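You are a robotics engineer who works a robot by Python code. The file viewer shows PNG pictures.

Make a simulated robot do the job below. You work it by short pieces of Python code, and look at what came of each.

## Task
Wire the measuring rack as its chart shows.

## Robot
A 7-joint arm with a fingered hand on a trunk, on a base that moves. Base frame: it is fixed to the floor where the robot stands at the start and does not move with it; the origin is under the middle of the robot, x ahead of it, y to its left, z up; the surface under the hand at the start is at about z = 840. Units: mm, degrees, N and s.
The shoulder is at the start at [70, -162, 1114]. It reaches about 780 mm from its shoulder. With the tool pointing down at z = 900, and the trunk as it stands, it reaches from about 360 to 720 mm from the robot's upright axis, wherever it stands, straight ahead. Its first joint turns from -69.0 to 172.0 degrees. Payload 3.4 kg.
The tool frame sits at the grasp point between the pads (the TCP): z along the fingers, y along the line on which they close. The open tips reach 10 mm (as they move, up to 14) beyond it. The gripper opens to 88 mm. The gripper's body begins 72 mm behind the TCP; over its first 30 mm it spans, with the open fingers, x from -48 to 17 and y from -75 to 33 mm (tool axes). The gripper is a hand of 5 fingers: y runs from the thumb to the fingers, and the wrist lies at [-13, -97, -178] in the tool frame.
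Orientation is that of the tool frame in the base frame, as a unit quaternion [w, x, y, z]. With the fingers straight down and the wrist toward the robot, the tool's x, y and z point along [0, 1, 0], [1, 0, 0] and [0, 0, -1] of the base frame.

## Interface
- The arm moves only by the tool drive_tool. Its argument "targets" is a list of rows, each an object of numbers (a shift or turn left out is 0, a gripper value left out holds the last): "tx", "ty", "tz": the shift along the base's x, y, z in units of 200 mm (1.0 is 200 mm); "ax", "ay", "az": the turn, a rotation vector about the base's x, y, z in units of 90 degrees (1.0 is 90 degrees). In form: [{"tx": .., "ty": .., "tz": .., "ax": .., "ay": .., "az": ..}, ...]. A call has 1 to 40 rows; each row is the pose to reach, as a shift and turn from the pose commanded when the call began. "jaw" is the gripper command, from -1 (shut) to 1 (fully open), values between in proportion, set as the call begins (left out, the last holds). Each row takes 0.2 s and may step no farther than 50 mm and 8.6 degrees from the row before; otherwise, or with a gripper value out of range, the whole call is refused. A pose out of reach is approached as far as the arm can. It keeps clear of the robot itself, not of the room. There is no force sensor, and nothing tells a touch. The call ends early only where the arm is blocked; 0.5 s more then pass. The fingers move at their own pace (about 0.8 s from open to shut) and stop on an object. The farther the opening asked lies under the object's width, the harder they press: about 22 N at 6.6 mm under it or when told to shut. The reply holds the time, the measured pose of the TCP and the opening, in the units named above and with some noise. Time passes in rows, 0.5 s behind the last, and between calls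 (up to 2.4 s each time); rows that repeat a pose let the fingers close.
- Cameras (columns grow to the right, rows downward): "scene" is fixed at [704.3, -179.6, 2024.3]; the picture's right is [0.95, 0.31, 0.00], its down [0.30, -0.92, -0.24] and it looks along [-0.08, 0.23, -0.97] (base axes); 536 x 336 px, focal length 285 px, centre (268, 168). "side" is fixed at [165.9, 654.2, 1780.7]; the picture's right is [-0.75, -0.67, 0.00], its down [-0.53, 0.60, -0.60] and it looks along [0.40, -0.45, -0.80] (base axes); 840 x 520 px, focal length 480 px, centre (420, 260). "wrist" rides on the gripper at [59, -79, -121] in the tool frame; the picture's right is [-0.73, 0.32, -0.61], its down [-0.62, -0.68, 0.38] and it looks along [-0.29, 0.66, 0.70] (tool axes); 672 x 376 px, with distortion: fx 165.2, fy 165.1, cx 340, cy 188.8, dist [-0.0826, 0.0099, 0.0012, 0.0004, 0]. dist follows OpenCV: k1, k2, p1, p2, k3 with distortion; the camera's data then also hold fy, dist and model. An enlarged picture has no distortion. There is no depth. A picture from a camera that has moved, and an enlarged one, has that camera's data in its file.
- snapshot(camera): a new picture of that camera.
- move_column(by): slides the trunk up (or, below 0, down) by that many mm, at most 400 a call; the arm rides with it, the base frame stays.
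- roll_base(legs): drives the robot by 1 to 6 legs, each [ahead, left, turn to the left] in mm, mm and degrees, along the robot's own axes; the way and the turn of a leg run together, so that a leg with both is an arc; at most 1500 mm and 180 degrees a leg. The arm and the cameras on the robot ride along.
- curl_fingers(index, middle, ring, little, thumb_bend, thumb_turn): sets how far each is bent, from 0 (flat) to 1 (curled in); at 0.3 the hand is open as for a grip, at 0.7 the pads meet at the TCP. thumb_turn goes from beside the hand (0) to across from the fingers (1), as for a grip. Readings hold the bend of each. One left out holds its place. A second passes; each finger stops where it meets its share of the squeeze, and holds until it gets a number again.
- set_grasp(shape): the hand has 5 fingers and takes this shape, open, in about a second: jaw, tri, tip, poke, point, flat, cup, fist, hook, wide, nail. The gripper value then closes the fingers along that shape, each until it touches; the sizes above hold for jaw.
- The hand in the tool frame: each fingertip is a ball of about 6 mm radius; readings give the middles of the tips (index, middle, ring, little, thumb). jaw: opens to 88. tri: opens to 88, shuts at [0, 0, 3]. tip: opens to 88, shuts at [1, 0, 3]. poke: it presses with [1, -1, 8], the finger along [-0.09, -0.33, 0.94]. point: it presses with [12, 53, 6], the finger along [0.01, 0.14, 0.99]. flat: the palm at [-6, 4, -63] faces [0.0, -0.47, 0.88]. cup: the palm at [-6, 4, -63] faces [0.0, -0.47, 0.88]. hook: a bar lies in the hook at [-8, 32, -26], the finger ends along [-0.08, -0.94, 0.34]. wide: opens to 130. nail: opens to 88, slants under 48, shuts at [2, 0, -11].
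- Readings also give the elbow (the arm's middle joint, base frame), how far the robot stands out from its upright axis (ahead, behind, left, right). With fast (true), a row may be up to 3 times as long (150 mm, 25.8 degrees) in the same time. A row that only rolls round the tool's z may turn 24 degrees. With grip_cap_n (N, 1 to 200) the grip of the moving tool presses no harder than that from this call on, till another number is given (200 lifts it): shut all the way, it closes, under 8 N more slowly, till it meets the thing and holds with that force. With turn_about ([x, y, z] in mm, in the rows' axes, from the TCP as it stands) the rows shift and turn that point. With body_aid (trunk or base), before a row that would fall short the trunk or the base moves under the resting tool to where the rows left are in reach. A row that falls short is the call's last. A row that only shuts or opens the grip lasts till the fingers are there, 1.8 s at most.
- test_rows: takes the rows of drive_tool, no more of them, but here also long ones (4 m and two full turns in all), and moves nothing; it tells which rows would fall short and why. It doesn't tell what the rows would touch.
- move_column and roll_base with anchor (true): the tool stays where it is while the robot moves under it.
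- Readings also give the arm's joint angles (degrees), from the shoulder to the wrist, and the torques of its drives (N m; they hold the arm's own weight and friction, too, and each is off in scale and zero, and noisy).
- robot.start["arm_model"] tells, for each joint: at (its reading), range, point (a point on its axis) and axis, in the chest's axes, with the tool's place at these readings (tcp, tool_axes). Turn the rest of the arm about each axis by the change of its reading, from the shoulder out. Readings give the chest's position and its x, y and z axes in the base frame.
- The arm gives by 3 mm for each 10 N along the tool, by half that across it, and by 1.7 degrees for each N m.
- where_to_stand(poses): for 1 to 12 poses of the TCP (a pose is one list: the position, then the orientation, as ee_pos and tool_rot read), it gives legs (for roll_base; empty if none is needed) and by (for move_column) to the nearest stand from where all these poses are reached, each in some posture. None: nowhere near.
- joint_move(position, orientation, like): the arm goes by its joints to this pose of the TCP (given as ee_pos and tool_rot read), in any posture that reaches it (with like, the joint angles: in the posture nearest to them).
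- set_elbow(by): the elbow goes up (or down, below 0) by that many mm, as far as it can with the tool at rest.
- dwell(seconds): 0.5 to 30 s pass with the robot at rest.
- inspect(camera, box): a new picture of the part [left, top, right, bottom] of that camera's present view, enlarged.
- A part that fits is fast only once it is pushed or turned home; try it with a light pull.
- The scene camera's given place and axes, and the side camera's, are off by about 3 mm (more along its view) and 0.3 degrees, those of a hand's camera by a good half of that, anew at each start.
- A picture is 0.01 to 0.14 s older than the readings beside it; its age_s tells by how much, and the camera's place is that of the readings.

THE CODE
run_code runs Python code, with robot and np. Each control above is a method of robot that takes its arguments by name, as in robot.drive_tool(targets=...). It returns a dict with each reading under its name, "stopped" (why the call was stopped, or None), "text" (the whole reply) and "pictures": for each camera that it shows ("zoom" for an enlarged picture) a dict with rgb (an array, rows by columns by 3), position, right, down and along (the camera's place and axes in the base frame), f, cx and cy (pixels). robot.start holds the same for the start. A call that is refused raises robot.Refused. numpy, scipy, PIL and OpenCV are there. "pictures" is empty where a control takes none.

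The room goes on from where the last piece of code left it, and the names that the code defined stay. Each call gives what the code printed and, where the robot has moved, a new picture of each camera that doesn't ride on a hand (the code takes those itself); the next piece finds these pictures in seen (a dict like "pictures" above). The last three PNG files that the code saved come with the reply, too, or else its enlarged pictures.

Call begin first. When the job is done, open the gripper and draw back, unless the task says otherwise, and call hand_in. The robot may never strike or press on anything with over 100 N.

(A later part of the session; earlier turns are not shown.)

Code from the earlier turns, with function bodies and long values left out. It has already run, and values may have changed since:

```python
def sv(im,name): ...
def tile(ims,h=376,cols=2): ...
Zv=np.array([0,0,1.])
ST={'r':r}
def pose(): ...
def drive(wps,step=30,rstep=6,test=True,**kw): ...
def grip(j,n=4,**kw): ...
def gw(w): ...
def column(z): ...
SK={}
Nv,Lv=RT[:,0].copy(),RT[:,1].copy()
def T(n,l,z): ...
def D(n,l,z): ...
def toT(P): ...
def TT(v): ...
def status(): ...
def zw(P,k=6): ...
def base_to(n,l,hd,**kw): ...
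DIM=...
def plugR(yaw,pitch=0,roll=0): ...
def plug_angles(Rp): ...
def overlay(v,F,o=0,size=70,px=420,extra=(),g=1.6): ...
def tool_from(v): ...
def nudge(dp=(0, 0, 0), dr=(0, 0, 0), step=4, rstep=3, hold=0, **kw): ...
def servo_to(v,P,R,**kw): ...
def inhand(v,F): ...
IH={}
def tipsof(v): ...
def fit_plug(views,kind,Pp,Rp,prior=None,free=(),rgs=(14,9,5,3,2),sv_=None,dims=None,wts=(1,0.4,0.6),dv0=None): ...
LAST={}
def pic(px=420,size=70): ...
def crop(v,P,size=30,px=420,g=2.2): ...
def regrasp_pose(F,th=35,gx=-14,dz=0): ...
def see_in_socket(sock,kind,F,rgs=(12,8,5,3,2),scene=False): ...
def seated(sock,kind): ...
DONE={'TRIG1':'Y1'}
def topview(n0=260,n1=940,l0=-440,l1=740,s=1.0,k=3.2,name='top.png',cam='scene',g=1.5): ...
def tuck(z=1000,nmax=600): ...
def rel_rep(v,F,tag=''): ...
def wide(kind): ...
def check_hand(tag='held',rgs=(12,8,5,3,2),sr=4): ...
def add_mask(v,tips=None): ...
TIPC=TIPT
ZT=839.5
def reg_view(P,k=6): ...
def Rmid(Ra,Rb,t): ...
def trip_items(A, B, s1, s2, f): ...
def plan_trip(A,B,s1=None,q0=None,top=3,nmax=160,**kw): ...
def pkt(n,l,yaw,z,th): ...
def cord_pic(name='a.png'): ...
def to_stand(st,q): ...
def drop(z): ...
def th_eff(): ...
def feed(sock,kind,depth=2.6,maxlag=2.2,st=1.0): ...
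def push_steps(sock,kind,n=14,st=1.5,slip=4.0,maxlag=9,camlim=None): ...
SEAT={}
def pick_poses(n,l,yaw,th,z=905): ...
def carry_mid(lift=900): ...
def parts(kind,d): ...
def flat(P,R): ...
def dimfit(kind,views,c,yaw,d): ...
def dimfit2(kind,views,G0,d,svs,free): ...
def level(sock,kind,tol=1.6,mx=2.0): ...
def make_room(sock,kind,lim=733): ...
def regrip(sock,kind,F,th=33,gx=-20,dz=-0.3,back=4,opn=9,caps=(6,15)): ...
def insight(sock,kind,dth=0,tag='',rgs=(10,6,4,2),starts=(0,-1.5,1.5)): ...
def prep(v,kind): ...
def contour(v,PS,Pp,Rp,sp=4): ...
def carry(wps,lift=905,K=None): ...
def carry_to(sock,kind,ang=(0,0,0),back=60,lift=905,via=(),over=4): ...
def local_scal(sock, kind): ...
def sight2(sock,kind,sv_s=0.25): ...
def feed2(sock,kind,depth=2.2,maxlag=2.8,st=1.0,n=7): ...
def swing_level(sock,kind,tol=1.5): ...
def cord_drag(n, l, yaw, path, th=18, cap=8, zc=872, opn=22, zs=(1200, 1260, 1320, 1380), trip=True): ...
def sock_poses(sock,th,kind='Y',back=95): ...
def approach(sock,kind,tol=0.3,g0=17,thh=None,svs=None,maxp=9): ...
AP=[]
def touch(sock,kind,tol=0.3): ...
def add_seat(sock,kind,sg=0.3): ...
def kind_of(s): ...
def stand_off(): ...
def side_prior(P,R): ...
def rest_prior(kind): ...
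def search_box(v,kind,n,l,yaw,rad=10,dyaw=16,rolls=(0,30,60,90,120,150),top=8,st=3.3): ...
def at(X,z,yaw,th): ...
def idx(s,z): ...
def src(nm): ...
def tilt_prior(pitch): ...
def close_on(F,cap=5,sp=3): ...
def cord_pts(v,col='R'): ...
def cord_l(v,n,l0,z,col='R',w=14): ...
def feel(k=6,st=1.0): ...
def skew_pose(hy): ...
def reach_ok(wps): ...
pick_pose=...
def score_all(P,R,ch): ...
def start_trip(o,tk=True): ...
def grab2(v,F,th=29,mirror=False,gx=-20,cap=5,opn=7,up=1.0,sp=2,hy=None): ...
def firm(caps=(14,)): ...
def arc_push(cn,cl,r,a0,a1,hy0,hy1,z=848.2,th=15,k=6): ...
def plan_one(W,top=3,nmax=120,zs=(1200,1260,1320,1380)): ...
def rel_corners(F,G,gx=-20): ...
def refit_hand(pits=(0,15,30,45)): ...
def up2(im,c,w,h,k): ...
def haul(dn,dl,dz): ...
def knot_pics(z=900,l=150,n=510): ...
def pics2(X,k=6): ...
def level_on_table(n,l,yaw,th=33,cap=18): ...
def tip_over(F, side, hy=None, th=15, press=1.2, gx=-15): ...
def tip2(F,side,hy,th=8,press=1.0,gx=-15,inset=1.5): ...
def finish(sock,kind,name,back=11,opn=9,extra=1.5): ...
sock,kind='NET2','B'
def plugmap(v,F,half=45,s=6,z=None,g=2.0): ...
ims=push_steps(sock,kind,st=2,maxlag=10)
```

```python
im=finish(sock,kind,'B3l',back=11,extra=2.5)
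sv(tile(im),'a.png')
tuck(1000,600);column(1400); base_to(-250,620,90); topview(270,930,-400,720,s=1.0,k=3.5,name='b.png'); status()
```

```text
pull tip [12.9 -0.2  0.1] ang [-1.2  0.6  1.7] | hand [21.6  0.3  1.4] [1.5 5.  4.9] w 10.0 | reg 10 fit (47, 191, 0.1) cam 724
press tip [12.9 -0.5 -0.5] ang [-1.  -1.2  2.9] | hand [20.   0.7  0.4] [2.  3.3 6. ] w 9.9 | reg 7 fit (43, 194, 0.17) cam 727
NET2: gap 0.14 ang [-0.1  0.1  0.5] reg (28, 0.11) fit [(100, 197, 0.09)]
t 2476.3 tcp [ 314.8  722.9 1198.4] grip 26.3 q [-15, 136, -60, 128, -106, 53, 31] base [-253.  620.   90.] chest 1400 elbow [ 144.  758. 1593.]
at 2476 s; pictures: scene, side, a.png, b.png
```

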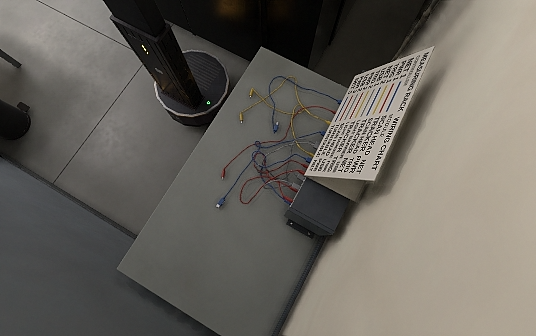

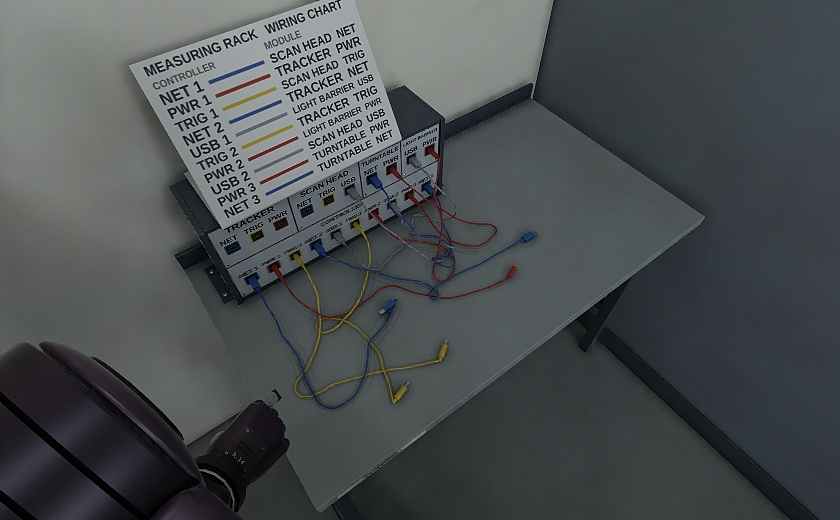

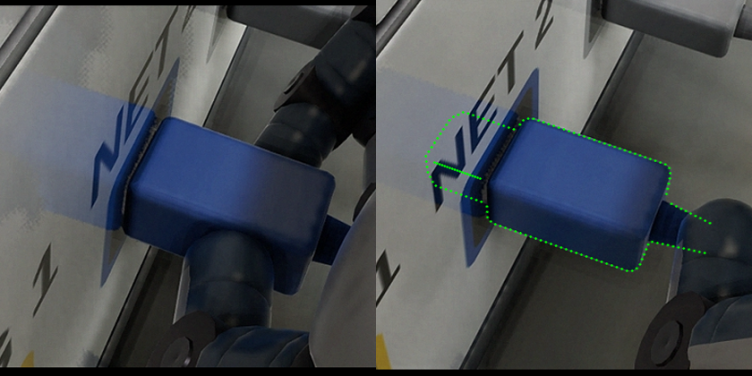

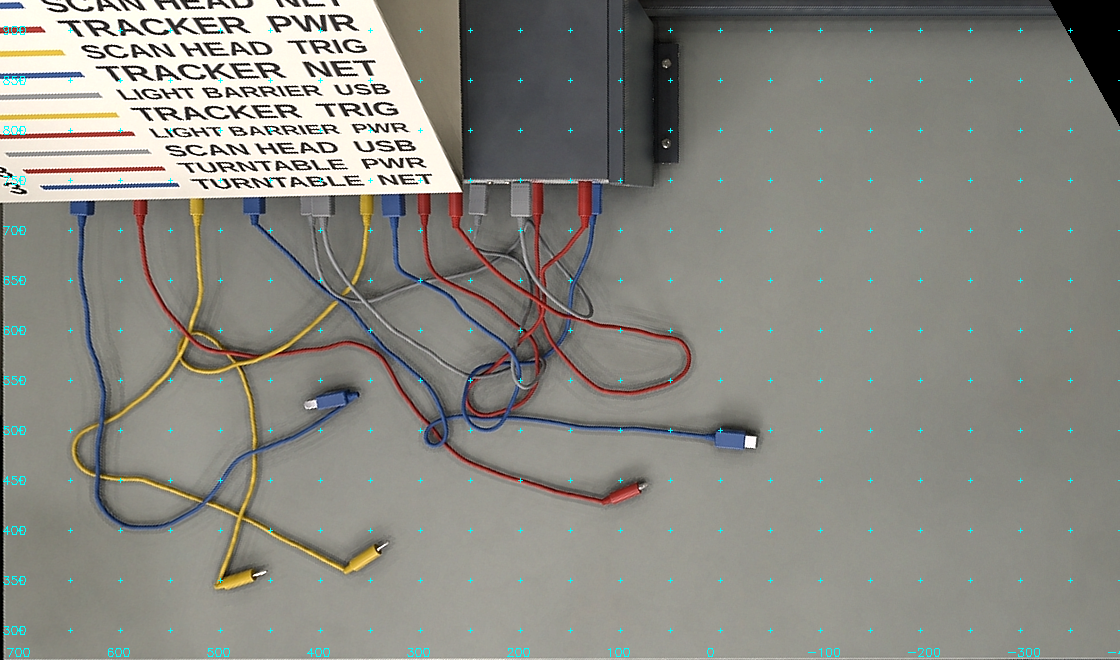

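```python
for nm in ['see_in_socket','seated','regrasp_pose','servo_to','plan_one','rel_rep','hand_for']: src(nm)
print({k:(toT(F['P']).round(1).tolist(),plug_angles(F['R']).round(1).tolist()) for k,F in SEAT.items()})
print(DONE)
```

```text
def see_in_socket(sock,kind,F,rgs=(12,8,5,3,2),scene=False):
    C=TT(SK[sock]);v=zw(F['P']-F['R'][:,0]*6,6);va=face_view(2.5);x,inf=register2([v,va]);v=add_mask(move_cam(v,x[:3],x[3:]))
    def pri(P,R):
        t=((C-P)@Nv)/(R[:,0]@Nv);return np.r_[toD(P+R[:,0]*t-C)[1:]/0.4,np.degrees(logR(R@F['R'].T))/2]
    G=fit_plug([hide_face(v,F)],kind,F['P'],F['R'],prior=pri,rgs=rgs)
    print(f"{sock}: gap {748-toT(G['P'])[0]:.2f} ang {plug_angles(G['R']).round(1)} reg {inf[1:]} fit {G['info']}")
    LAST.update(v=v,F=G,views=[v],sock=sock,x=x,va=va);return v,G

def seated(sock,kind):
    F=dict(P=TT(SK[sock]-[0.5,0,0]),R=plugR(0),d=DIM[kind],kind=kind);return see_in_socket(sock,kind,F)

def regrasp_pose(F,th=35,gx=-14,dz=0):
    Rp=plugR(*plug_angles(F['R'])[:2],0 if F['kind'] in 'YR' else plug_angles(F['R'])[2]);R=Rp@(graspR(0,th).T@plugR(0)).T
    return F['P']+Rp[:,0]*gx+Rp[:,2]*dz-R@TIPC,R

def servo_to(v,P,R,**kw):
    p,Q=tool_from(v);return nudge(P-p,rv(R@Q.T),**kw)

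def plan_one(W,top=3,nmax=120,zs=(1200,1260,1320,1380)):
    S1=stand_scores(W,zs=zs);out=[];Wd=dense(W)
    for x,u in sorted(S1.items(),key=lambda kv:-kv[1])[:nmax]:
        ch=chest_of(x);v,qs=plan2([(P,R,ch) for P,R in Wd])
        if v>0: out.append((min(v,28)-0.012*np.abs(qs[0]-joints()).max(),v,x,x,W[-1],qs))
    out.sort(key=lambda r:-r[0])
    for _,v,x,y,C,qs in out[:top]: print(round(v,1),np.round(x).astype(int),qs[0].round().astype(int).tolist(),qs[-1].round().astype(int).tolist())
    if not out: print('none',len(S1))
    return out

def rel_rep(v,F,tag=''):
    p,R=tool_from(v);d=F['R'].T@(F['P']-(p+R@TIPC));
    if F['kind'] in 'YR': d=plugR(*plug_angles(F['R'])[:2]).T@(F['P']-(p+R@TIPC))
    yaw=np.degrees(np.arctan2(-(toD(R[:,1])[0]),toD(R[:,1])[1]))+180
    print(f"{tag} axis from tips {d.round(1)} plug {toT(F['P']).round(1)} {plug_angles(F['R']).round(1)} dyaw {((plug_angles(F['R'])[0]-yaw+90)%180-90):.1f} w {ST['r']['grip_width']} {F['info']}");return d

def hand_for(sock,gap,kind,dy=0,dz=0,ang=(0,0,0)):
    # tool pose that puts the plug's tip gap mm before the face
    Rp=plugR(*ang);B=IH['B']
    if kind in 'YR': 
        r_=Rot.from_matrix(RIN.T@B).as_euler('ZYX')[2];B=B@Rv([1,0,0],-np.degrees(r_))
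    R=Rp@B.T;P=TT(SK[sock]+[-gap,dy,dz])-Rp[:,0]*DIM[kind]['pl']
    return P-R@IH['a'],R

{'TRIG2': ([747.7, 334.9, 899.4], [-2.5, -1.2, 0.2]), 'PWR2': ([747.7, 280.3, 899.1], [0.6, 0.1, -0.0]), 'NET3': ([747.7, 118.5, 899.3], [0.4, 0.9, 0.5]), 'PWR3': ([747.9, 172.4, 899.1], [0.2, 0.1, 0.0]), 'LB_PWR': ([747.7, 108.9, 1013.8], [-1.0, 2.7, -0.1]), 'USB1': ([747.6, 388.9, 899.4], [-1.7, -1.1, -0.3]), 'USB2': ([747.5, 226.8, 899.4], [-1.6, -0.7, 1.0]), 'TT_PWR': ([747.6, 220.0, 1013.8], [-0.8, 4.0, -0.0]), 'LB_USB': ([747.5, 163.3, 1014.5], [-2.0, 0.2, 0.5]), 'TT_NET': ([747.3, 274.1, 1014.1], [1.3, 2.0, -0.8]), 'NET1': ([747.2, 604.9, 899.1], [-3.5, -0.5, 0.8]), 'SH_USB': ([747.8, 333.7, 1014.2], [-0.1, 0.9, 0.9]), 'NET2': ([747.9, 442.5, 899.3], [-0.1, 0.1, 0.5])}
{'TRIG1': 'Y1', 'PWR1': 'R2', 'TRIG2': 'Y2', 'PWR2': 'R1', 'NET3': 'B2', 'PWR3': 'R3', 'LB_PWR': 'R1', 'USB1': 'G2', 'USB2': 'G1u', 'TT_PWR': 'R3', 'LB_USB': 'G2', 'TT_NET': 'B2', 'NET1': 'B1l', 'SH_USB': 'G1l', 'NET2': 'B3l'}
at 2476 s; pictures: none, as the robot has not moved
```

```python
def repress(sock,kind,th=33,gx=-21,push=7,opn=9,dz=-0.5):
    n,l,z=SK[sock];grip(gw(wide(kind)+opn),n=2,grip_cap_n=200)
    drive([pkt(748-90,l,0,z+(45 if z<950 else 30),th),pkt(748-40,l,0,z+26,th)],step=18,rstep=5)
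    v,F=seated(sock,kind)
    G,GR=regrasp_pose(F,th=th,gx=gx,dz=dz);servo_to(v,G+Zv*12-Nv*2,GR,step=5,rstep=2)
    for k in range(2):
        v,F=see_in_socket(sock,kind,F);G,GR=regrasp_pose(F,th=th,gx=gx,dz=dz);servo_to(v,G,GR,step=2,rstep=2)
    v,F=see_in_socket(sock,kind,F);d=rel_rep(v,F,'open')
    if abs(d[1])>2 or abs(d[2])>3: sv(overlay(v,F,extra=tipsof(v)),'a.png');raise RuntimeError('off')
    for c in (6,20): grip(-1,n=6,grip_cap_n=c)
    v,F=see_in_socket(sock,kind,F);IH['a'],IH['B']=inhand(v,F);IH['a2'],IH['B2']=IH['a'],IH['B'];IH['d']=DIM[kind];IH['kind']=kind;insight(sock,kind,tag='regrip')
    for k in range(2):
        nudge(D(push/2,0,0),step=1.2,hold=1);insight(sock,kind,tag='press')
    im=[crop(LAST['v'],LAST['F']['P']-Nv*8,60)]
    nudge(D(-push*0.6,0,0),step=1.5)
    grip(gw(wide(kind)+opn),n=4,grip_cap_n=200);nudge(D(-10,0,22),step=6);nudge(D(-15,0,10),step=8)
    v,F=seated(sock,kind);im.append(overlay(v,F,g=2.2));SEAT[sock]=F
    nudge(D(-70,0,40 if z<950 else 10),step=20);return im
W=[pkt(620,604.5,0,985,33),pkt(660,604.5,0,945,33),pkt(727,604.5,0,899,33),pkt(640,604.5,0,960,33),pkt(640,388,0,960,33),pkt(727,388.5,0,899,33)]
o=plan_one(W,zs=(1140,1200,1260))
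```

```text
21.0 [ -20  660   75 1200] [1, 123, -68, 110, -113, 57, 18] [114, 124, -126, 51, -142, 55, -46]
19.9 [  40  480   90 1200] [-15, 127, -53, 114, -95, 60, 29] [-3, 106, -101, 85, -110, 25, 27]
19.1 [  40  540   90 1200] [-2, 127, -70, 119, -105, 59, 31] [17, 104, -127, 80, -118, 19, 33]
at 2476 s; pictures: none, as the robot has not moved
```

```python
o=plan_one(W[:4],zs=(1140,1200,1260))
start_trip(o)
im=repress('NET1','B')
sv(tile(im),'a.png')
```

```text
29.7 [  40  600   90 1260] [-2, 117, -82, 117, -120, 52, 44] [-13, 113, -76, 109, -118, 47, 44]
32.4 [ -20  600   90 1260] [-2, 115, -83, 102, -111, 46, 29] [-13, 110, -77, 94, -107, 42, 27]
27.6 [  40  540   90 1260] [-22, 119, -60, 114, -108, 51, 42] [-33, 116, -54, 107, -106, 46, 41]
trip [  40  600   90 1260] [  40  600   90 1260] 30
t 2482.0 tcp [628.3 606.3 976.8] grip 26.3 q [-3, 118, -82, 118, -120, 51, 44] base [ 40. 601.  90.] chest 1260 elbow [ 488.  681. 1383.]
NET1: gap 0.81 ang [-3.3 -0.3  0.9] reg (22, 0.13) fit [(81, 191, 0.05)]
NET1: gap 0.83 ang [-3.2 -0.1  2.1] reg (4, 0.08) fit [(70, 192, 0.14)]
NET1: gap 0.96 ang [-3.9  1.2  1.5] reg (4, 0.15) fit [(59, 192, 0.09)]
NET1: gap 0.91 ang [-3.3  3.2  1.3] reg (6, 0.2) fit [(60, 191, 0.11)]
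open axis from tips [21.   0.5 -0.9] plug [747.1 605.  898.8] [-3.3  3.2  1.3] dyaw 0.3 w 26.3 [(60, 191, 0.11)]
NET1: gap 0.99 ang [-4.   3.1  1.7] reg (5, 0.2) fit [(54, 191, 0.13)]
regrip tip [12.  -0.2  0.4] ang [-3.7  3.5  1.8] | hand [20.9  0.   0.7] [-0.1  4.1  0.1] w 11.7 | reg 5 fit (56, 190, 0.1) cam 717
press tip [12.  -0.1  0.6] ang [-3.7  3.5  2.1] | hand [20.8 -0.   0.6] [0.  4.1 0.5] w 11.7 | reg 3 fit (55, 191, 0.1) cam 717
press tip [12.1 -0.2  0.3] ang [-3.1  3.3  3.5] | hand [19.5 -0.1  0.8] [0.6 4.  1.8] w 12.0 | reg 4 fit (48, 192, 0.14) cam 718
NET1: gap 0.70 ang [0.4 1.8 0.1] reg (31, 0.11) fit [(87, 194, 0.08)]
at 2500 s; pictures: scene, side, a.png
```

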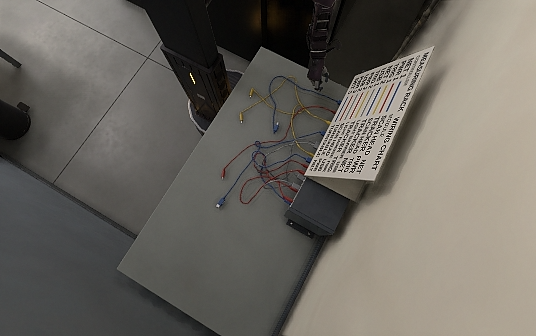

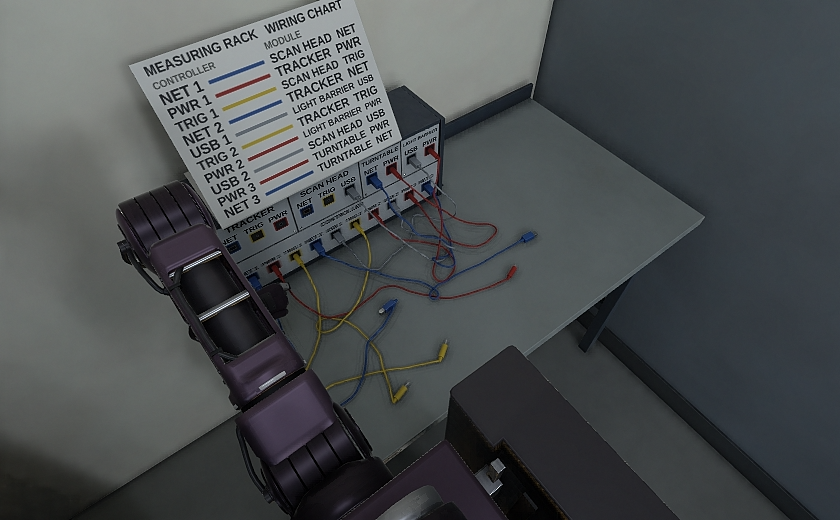

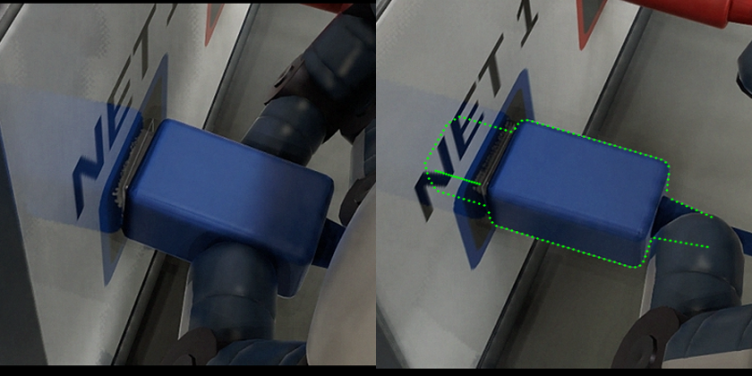

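```python
def repress(sock,kind,th=33,gx=-21,push=10,opn=9,dz=-0.5,n=3):
    n_,l,z=SK[sock];grip(gw(wide(kind)+opn),n=2,grip_cap_n=200)
    drive([pkt(748-90,l,0,z+(45 if z<950 else 30),th),pkt(748-40,l,0,z+26,th)],step=18,rstep=5)
    v,F=seated(sock,kind);F0=F;Fs=dict(F,P=TT(SK[sock]-[0.5,0,0]),R=plugR(0))
    G,GR=regrasp_pose(Fs,th=th,gx=gx,dz=dz);servo_to(v,G+Zv*12-Nv*2,GR,step=5,rstep=2)
    for k in range(2):
        v,F=see_in_socket(sock,kind,F0);servo_to(v,G,GR,step=2,rstep=2)
    v,F=see_in_socket(sock,kind,F0);d=rel_rep(v,F,'open')
    if abs(d[1])>2.5 or abs(d[2])>3: sv(overlay(v,F,extra=tipsof(v)),'a.png');raise RuntimeError('off')
    for c in (6,22): grip(-1,n=6,grip_cap_n=c)
    v,F=see_in_socket(sock,kind,F0);IH['a'],IH['B']=inhand(v,F);IH['a2'],IH['B2']=IH['a'],IH['B'];IH['d']=DIM[kind];IH['kind']=kind;insight(sock,kind,tag='regrip')
    for k in range(n):
        nudge(D(push/n,0,0),step=1.2,hold=1);insight(sock,kind,tag='press')
    im=[crop(LAST['v'],LAST['F']['P']-Nv*8,60)]
    nudge(D(-push*0.6,0,0),step=1.5)
    grip(gw(wide(kind)+opn),n=4,grip_cap_n=200);nudge(D(-10,0,22),step=6);nudge(D(-15,0,10),step=8)
    v,F=seated(sock,kind);im.append(overlay(v,F,g=2.2));SEAT[sock]=F
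    nudge(D(-70,0,40 if z<950 else 10),step=20);return im
im=repress('NET1','B',push=12,n=4)
sv(tile(im),'a.png')
```

```text
NET1: gap 0.69 ang [0.3 1.6 0. ] reg (23, 0.13) fit [(79, 194, 0.09)]
NET1: gap 0.81 ang [0.7 2.2 0.6] reg (7, 0.16) fit [(69, 193, 0.13)]
NET1: gap 0.77 ang [ 0.3  1.7 -0.1] reg (4, 0.07) fit [(58, 191, 0.08)]
NET1: gap 0.80 ang [-0.3  2.6  0.2] reg (5, 0.14) fit [(56, 191, 0.12)]
open axis from tips [20.8  0.4 -0.9] plug [747.2 604.7 899. ] [-0.3  2.6  0.2] dyaw -0.3 w 25.7 [(56, 191, 0.12)]
NET1: gap 0.67 ang [-0.5  3.1  0.3] reg (7, 0.19) fit [(57, 191, 0.13)]
regrip tip [12.3 -0.   0.4] ang [-0.6  3.   0.8] | hand [21.   0.4  1.5] [-0.6  4.9  0.3] w 11.9 | reg 7 fit (56, 191, 0.11) cam 715
press tip [12.3 -0.   0.2] ang [-0.6  2.9  1.8] | hand [19.8  0.2  1. ] [-0.4  4.9  1.2] w 10.8 | reg 4 fit (55, 192, 0.17) cam 717
press tip [12.4 -0.1  0.3] ang [-0.6  3.5  2.6] | hand [19.4  0.1  1. ] [-0.4  5.5  2.1] w 10.7 | reg 4 fit (53, 192, 0.14) cam 717
press tip [12.4  0.1  0.6] ang [-0.2  4.   2.5] | hand [19.   0.4  1.4] [-0.   6.   2.1] w 10.9 | reg 4 fit (49, 193, 0.12) cam 717
press tip [12.6 -0.   0.2] ang [-0.7  2.2  3.4] | hand [16.9  0.2  2. ] [-0.5  4.3  2.8] w 11.6 | reg 4 fit (37, 193, 0.11) cam 720
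NET1: gap 0.64 ang [0.7 0.4 1.1] reg (29, 0.1) fit [(83, 194, 0.1)]
at 2520 s; pictures: scene, side, a.png
```

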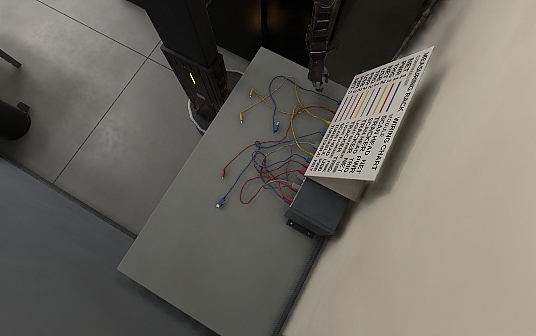

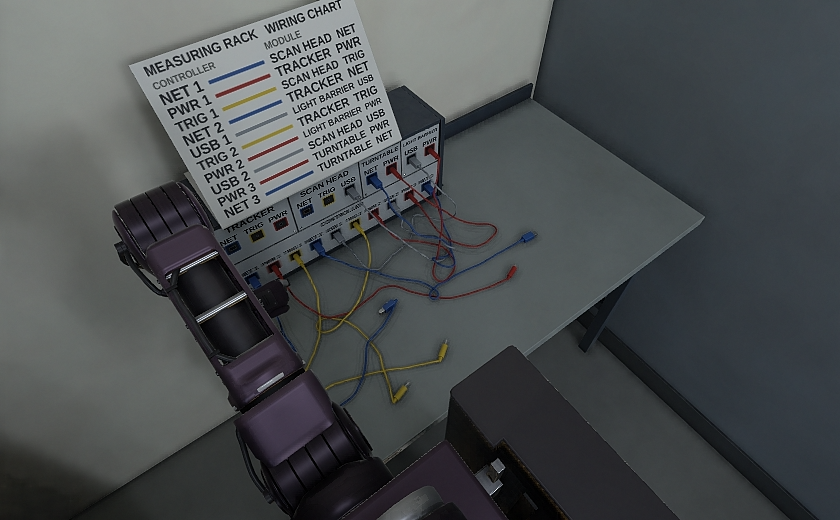

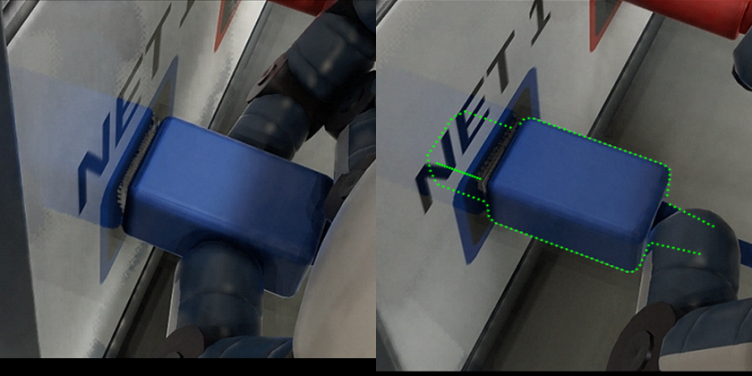

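```python
for nm in ['reach_ok','look_plug','close_on','graspR','skew_pose','pick_pose']: src(nm)
W=[pkt(560,420,10,930,10),pkt(530,383,15,900,8),pkt(500,383,15,852,8),pkt(560,383,15,852,8)]
print(reach_ok(W))
```

```text
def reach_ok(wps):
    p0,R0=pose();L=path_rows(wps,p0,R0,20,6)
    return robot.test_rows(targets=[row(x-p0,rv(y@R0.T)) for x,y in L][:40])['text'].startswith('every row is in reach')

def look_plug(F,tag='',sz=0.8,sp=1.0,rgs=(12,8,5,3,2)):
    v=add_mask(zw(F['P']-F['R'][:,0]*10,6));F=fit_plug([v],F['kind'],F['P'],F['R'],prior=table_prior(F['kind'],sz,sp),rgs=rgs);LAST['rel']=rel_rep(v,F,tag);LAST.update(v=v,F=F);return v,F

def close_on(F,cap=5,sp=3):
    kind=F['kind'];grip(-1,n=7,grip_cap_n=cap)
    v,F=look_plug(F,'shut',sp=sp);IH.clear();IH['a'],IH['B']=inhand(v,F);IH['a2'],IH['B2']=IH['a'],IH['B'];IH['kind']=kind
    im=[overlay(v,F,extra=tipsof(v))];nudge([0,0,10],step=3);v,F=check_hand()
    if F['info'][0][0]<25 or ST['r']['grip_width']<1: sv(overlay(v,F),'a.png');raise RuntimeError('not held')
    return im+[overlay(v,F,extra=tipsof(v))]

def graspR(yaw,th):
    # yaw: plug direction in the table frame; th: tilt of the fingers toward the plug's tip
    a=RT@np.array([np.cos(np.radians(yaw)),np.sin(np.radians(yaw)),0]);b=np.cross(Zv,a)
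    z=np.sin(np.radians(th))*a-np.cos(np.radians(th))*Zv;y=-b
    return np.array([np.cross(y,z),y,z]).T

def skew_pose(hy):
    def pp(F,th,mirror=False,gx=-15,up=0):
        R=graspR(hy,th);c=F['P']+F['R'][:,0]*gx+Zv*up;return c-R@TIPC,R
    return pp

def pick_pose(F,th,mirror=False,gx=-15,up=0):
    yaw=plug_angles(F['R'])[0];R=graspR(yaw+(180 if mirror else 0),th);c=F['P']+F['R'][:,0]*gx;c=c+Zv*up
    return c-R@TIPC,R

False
at 2520 s; pictures: scene, side
```

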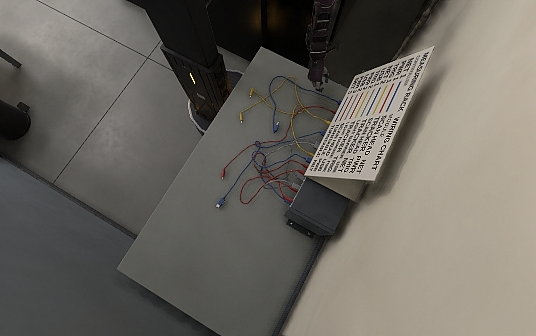

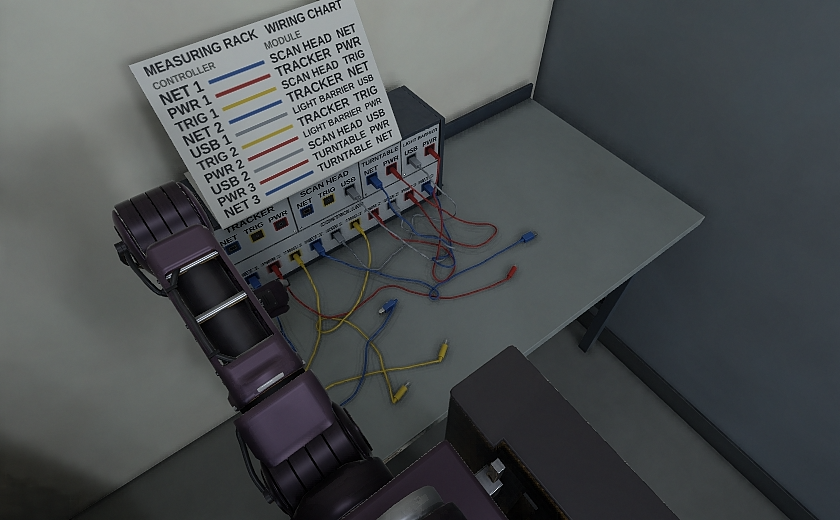

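```python
sock,kind='SH_NET','B'
A=[pkt(540,400,15,985,10),pkt(530,383,15,900,8),pkt(505,383,15,852,8),pkt(560,383,15,852,8),pkt(530,383,50,920,20),pkt(530,383,100,900,28),pkt(530,383,100,847,28),pkt(530,383,100,905,28)]
B=sock_poses(sock,29)
o=plan_trip(A,B,nmax=100,zs=(1200,1260,1320,1380))
```

```text
14.5 [ -20  718   40 1200] [ -20  718   40 1200] via [594. 414. 952.] [9, 122, -59, 110, 64, -52, 144] [-45, 115, 0, 67, 74, -55, 149]
12.5 [ -20  660   40 1200] [ -20  718   40 1200] via [594. 385. 952.] [-3, 122, -45, 115, 66, -58, 152] [-45, 115, 0, 67, 74, -55, 149]
13.0 [-150  420   75 1200] [ -80  540   75 1200] via [559. 354. 952.] [-9, 120, -57, 87, 97, -53, 143] [21, 101, -65, 49, 78, -62, 142]
at 2520 s; pictures: none, as the robot has not moved
```

```python
o1=plan_one(A[:4],zs=(1140,1200,1260))
o2=plan_trip(pick_poses(530,383,100,28),B,nmax=100,zs=(1200,1260,1320,1380))
o3=plan_trip([pkt(530,383,15,985,17),pkt(530,383,15,900,17),pkt(530,383,15,847,17),pkt(530,383,15,900,17)],[pkt(500,383,-70,900,17),pkt(500,383,-70,847,17)],nmax=60,zs=(1140,1200,1260))
```

```text
30.3 [ -20  180  110 1260] [3, 117, -82, 96, -75, 50, -13] [-3, 93, -83, 74, -73, 44, -16]
28.3 [ -80  420   90 1260] [-5, 119, -89, 101, -91, 29, -14] [5, 94, -99, 76, -90, 29, -18]
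29.8 [ -80  480   75 1260] [9, 118, -79, 104, -106, 49, -16] [-10, 94, -67, 79, -108, 42, -17]
17.9 [-150  540   60 1200] [ -80  660   60 1200] via [559. 354. 952.] [122, 126, -104, 71, 97, -59, 0] [-31, 102, -17, 44, 83, -54, 134]
15.1 [ -20  365   75 1320] [  40  540   75 1320] via [564. 326. 952.] [-7, 107, -92, 111, -59, -54, -136] [-51, 116, -50, 87, 77, -26, -156]
14.9 [-150  480   60 1200] [ -80  660   60 1200] via [559. 324. 952.] [130, 126, -109, 81, 86, -60, 13] [-31, 102, -17, 44, 83, -54, 134]
28.0 [ -80  480   75 1260] [  40  480   75 1260] via [456. 382. 889.] [17, 119, -88, 110, -122, 49, -1] [-2, 94, -76, 91, -59, 52, 32]
29.3 [ -80  300   90 1260] [  40  365   90 1260] via [456. 349. 889.] [-3, 118, -70, 105, -101, 49, 2] [-32, 96, -53, 88, -37, 48, 26]
27.9 [ -80  480   75 1260] [ -20  600   75 1260] via [486. 322. 889.] [17, 119, -88, 110, -122, 49, -1] [-3, 89, -96, 65, -32, 52, -5]
at 2520 s; pictures: none, as the robot has not moved
```

```python
start_trip(o1[2:])
grip(-1,n=3,grip_cap_n=10)
drive([pkt(505,375,15,905,10)],step=20)
v=add_mask(zw(T(530,383,ZT+8),4.5))
F=search_box(v,'B',530,385,100,rad=12,dyaw=16,rolls=(0,60,90,120))
sv(tile([overlay(v,F),plugmap(v,F)]),'a.png')
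```

```text
trip [ -80  480   75 1260] [ -80  480   75 1260] 30
t 2528.9 tcp [541.9 399.9 972.4] grip 26.3 q [7, 118, -78, 104, -106, 48, -16] base [-83. 485.  75.] chest 1260 elbow [ 368.  425. 1381.]
found [531.5 400.3 849.8] [97.1  3.  90. ] [(144, 168, 0.23)]
at 2533 s; pictures: scene, side, a.png
```

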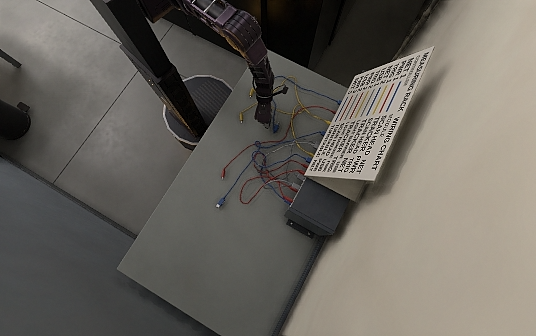

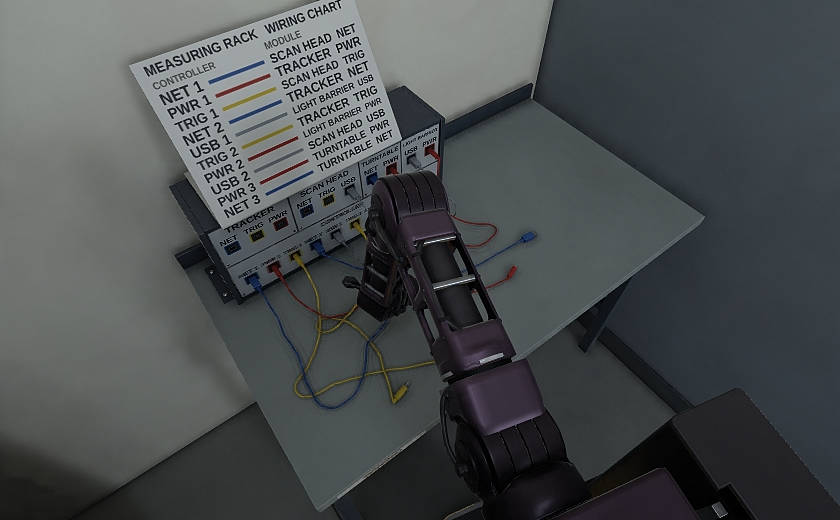

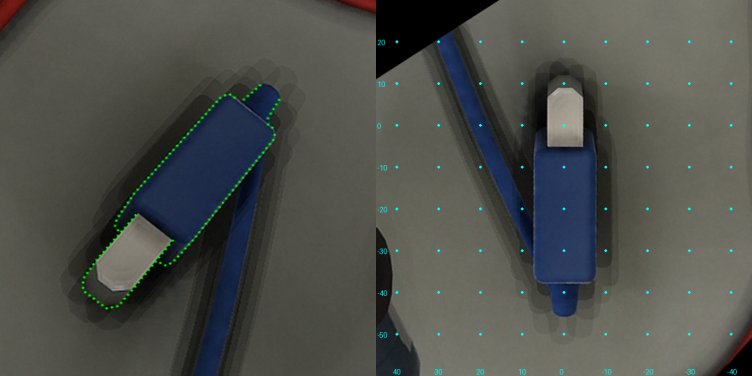

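```python
src('stand_scores');src('stand_ok')
Wp=[pkt(533,386,97,960,15),pkt(533,386,97,900,15),pkt(533,386,97,850,15),pkt(533,386,97,885,15),pkt(520,400,50,885,15),pkt(500,400,0,885,15),pkt(500,400,0,850,15),pkt(500,400,0,900,15)]
o=plan_one(Wp,zs=(1140,1200,1260,1320),nmax=200)
```

```text
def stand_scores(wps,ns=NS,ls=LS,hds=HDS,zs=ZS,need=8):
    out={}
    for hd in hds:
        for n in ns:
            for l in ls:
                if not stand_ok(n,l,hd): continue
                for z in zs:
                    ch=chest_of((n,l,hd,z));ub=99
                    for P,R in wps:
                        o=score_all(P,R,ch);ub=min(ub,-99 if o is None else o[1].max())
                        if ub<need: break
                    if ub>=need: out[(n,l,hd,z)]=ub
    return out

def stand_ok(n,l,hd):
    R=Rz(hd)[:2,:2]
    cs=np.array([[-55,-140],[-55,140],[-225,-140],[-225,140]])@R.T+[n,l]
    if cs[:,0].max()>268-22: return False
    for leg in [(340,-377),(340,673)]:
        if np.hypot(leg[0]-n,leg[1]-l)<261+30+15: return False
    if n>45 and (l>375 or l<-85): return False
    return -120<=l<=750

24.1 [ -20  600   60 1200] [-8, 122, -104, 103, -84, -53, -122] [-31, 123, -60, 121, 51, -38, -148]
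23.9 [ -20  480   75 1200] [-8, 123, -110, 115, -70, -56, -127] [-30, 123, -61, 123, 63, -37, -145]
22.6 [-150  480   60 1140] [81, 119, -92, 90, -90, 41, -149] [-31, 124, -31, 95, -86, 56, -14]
at 2533 s; pictures: none, as the robot has not moved
```

```python
Wp=[pkt(533,386,97,960,15),pkt(533,386,97,900,15),pkt(533,386,97,850,15),pkt(533,386,97,885,15),pkt(500,360,50,885,15),pkt(470,330,0,885,15),pkt(470,330,0,850,15),pkt(470,330,0,900,15)]
o=plan_one(Wp,zs=(1140,1200,1260),nmax=200,top=8)
src('table_prior');src('rest_prior');src('check_hand');src('half_h')
```

```text
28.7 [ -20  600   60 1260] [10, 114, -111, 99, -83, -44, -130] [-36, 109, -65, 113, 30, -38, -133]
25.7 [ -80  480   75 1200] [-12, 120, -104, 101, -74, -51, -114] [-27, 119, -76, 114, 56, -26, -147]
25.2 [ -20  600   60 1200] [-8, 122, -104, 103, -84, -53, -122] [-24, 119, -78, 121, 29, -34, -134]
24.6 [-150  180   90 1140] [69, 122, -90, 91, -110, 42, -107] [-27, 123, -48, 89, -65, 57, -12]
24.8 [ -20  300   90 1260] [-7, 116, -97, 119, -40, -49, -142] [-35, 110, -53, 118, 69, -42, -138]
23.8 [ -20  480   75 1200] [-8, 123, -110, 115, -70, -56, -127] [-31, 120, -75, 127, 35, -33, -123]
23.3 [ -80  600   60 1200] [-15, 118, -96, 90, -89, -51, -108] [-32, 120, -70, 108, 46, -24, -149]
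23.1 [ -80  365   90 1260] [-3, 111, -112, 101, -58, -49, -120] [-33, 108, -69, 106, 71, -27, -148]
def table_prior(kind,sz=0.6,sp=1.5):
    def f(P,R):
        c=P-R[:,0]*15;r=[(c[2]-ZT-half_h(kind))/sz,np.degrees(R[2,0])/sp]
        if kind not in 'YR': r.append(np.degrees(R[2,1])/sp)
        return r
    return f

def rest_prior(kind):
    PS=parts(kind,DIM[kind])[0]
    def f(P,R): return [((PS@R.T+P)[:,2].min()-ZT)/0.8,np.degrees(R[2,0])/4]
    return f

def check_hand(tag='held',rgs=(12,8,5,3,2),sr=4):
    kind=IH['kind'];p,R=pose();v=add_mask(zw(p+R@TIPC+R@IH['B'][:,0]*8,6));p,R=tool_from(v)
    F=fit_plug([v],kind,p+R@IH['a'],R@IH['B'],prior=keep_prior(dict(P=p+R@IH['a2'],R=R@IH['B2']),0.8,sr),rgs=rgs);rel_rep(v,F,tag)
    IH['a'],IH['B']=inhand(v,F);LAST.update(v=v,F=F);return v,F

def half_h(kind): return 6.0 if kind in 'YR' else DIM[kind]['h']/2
at 2533 s; pictures: none, as the robot has not moved
```

```python
FB=dict(F)
start_trip([x for x in o if tuple(np.round(x[2]).astype(int))==(-150,180,90,1140)])
grip(gw(DIM['B']['h']+8),n=3,grip_cap_n=200)
def look_side(F,tag=''):
    R0=plugR(plug_angles(F['R'])[0],0,90)
    def pri(P,R):
        c=P-R[:,0]*15;return [(c[2]-ZT-DIM[F['kind']]['w']/2)/1.2,np.degrees(R[2,0])/3,np.degrees(R[2,2])/5]
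    v=add_mask(zw(F['P']-F['R'][:,0]*10,6));G=fit_plug([v],F['kind'],F['P'],F['R'],prior=pri,rgs=(14,10,6,4,2))
    p,R=tool_from(v);d=plugR(plug_angles(G['R'])[0]).T@(G['P']-(p+R@TIPC));print(tag,'from tips',d.round(1),toT(G['P']).round(1),plug_angles(G['R']).round(1),G['info'],ST['r']['grip_width']);return v,G
G,GR=pick_pose(FB,15,False,-15,2.5)
drive([(G+Zv*60,GR),(G+Zv*25,GR)],step=15)
v,F=look_side(FB,'over');status()
sv(overlay(v,F,extra=tipsof(v)),'a.png')
```

```text
trip [-150  180   90 1140] [-150  180   90 1140] 25
t 2545.6 tcp [537.6 385.3 948.9] grip 0.0 q [63, 122, -87, 92, -107, 39, -105] base [-149.  176.   90.] chest 1139 elbow [ 289.  121. 1204.]
over from tips [ 13.6   1.3 -28.5] [531.2 400.6 848.1] [96.9 -0.  89.4] [(115, 185, 0.16)] 21.4
t 2549.4 tcp [533.9 388.1 865.6] grip 21.4 q [66, 116, -103, 89, -122, 28, -89] base [-149.  176.   90.] chest 1139 elbow [ 306.  148. 1173.]
at 2549 s; pictures: scene, side, a.png
```

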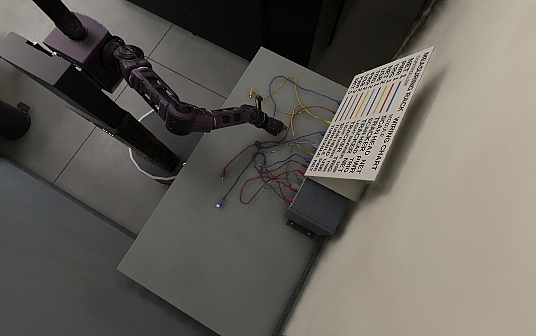

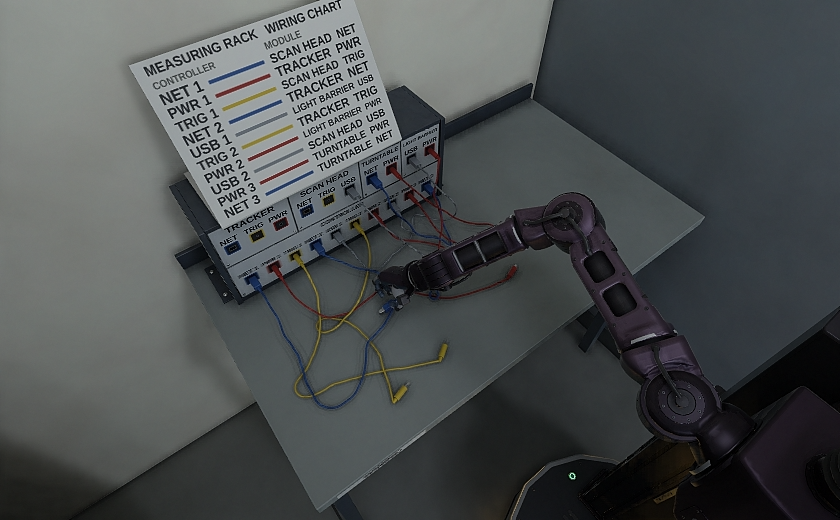

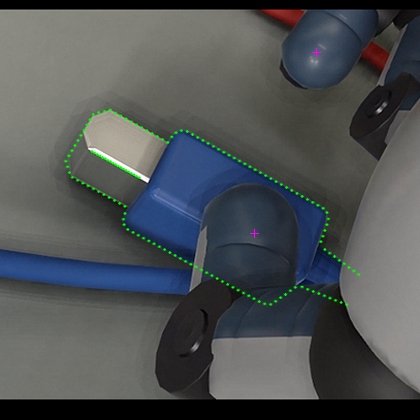

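```python
G,GR=pick_pose(F,15,False,-15,2.5);servo_to(v,G+Zv*8,GR,step=5)
v,F=look_side(F,'near');G,GR=pick_pose(F,15,False,-15,2.5);servo_to(v,G,GR,step=2)
v,F=look_side(F,'at')
grip(-1,n=7,grip_cap_n=6)
v,F=look_side(F,'shut');IH.clear();IH['a'],IH['B']=inhand(v,F);IH['a2'],IH['B2']=IH['a'],IH['B'];IH['kind']='B'
im=[overlay(v,F,extra=tipsof(v))];nudge([0,0,12],step=3);v,F=check_hand(sr=8);im.append(overlay(v,F,extra=tipsof(v)))
sv(tile(im),'a.png')
```

```text
near from tips [ 15.   -1.4 -11.6] [531.9 400.1 847.2] [97.6  0.6 89.3] [(125, 185, 0.27)] 21.4
at from tips [15.   0.6 -2.4] [532.4 400.4 848.7] [94.9 -0.5 88.8] [(98, 187, 0.12)] 21.4
shut from tips [14.9  1.2 -1.5] [531.1 399.7 848.6] [96.1 -0.2 88.9] [(91, 186, 0.11)] 8.9
held axis from tips [14.9 -1.5 -1.5] plug [530.8 398.1 859.7] [95.7 -0.5 90.5] dyaw -1.9 w 9.0 [(93, 185, 0.08)]
at 2556 s; pictures: scene, side, a.png
```

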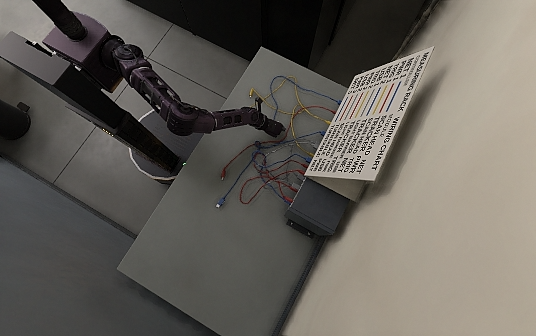

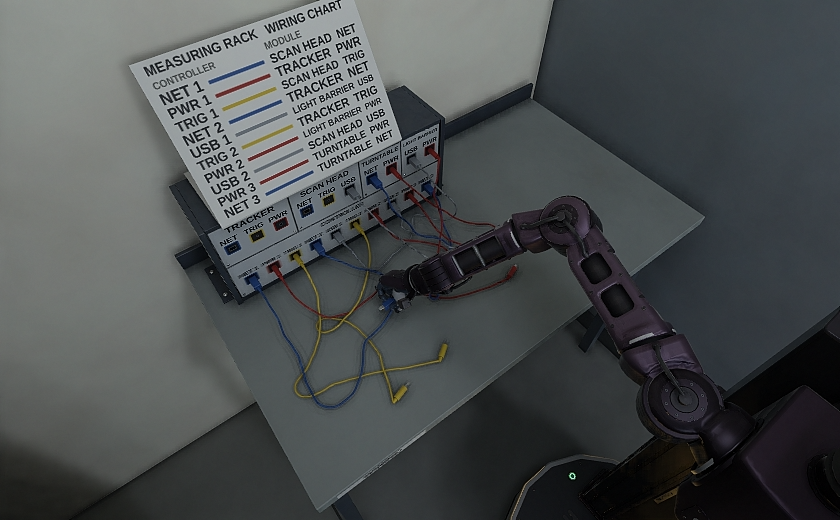

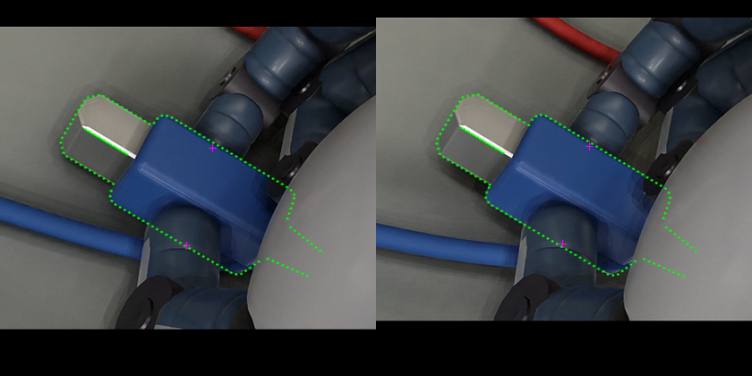

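```python
drive([pkt(533,386,97,880,15),pkt(510,355,50,880,15),pkt(470,335,10,880,15)],step=12,rstep=4)
v,F=check_hand(sr=10);p,R=tool_from(v)
low=(parts('B',DIM['B'])[0]@F['R'].T+F['P'])[:,2].min()-ZT;print('low',low)
nudge([0,0,-(low-5)],step=6);v,F=check_hand(sr=10)
low=(parts('B',DIM['B'])[0]@F['R'].T+F['P'])[:,2].min()-ZT;print('low',low)
nudge([0,0,-(low-0.3)],step=1.5);grip(gw(DIM['B']['h']+12),n=4,grip_cap_n=200);nudge([0,0,45],step=10)
v=add_mask(zw(F['P']-F['R'][:,0]*15-Zv*5,4.5));c=toT(F['P']-F['R'][:,0]*15)
F=search_box(v,'B',c[0],c[1],plug_angles(F['R'])[0]-8,rad=10,dyaw=24,rolls=(0,90))
sv(tile([overlay(v,F),plugmap(v,F)]),'a.png');status()
```

```text
held axis from tips [14.9 -2.3 -0.9] plug [484.9 338.5 875.8] [ 9.2  0.2 92.7] dyaw -0.8 w 9.0 [(88, 185, 0.15)]
low 27.567531441815618
held axis from tips [14.9 -2.2 -1. ] plug [485.6 340.8 853.5] [ 9.2 -0.2 92.6] dyaw -0.9 w 9.0 [(92, 185, 0.15)]
low 5.38376362940096
found [486.2 339.2 848.1] [ 9.  -1.2 90. ] [(111, 187, 0.05)]
t 2567.2 tcp [471.8 335.  887. ] grip 26.0 q [-2, 115, -53, 95, -88, 69, -9] base [-149.  176.   90.] chest 1140 elbow [ 302.  269. 1247.]
at 2567 s; pictures: scene, side, a.png
```

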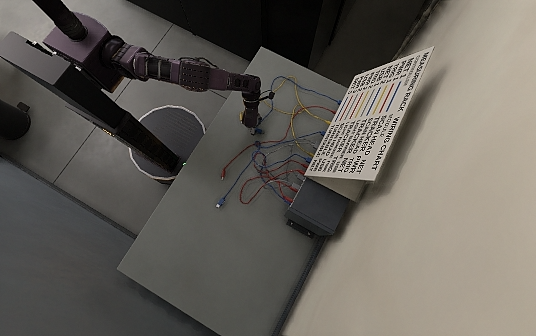

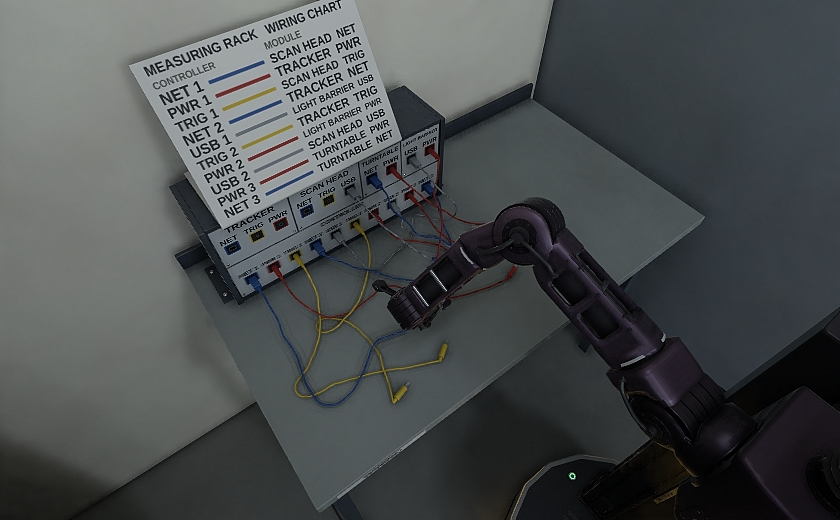

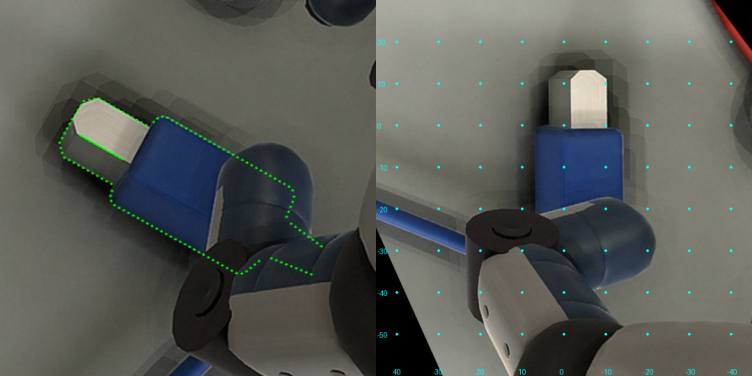

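```python
FB=dict(F)
Wt=[pkt(470,340,-76,960,10),pkt(470,340,-76,900,8),pkt(470,340,-76,855,8),pkt(475,300,-76,852,8),pkt(475,310,-76,890,8),pkt(470,320,0,900,28),pkt(470,320,0,847,28),pkt(470,320,0,905,28)]
o=plan_trip(Wt,B,nmax=120,zs=(1200,1260,1320,1380))
```

```text
23.8 [ -20  365   90 1260] [ -20  365   90 1260] via [565. 380. 952.] [-25, 113, -84, 93, 1, 54, -15] [-15, 106, -59, 64, -83, 55, -13]
23.9 [ -20  365   90 1260] [  40  365   90 1260] via [535. 380. 952.] [-25, 113, -84, 93, 1, 54, -15] [-7, 114, -66, 86, -92, 55, 5]
23.8 [ -20  365   90 1260] [ -20  420   90 1260] via [565. 352. 952.] [-25, 113, -84, 93, 1, 54, -15] [-9, 108, -76, 68, -79, 45, -13]
at 2567 s; pictures: none, as the robot has not moved
```

```python
start_trip(o)
grip(-1,n=3,grip_cap_n=10)
drive([pkt(462,385,-76,895,8)],step=18)
v=add_mask(zw(FB['P']-FB['R'][:,0]*12,4.5))
F=search_box(v,'B',471,337,9,rad=8,dyaw=8,rolls=(90,))
im=[overlay(v,F)]
p,R=tool_from(v);p0,R0=pose();print('cam corr',(p-p0).round(1))
ims=tip2(F,-1,-76)
sv(tile(im+ims),'a.png')
```

```text
trip [ -20  365   90 1260] [ -20  365   90 1260] 24
t 2578.3 tcp [473.  338.9 946.8] grip 26.0 q [-24, 113, -84, 93, 0, 54, -14] base [-19. 367.  90.] chest 1260 elbow [ 437.  477. 1345.]
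found [485.1 339.3 848.1] [ 9.5  0.2 89.6] [(128, 158, 0.16)]
cam corr [-0.6  0.4  0.4]
at 2592 s; pictures: scene, side, a.png
```

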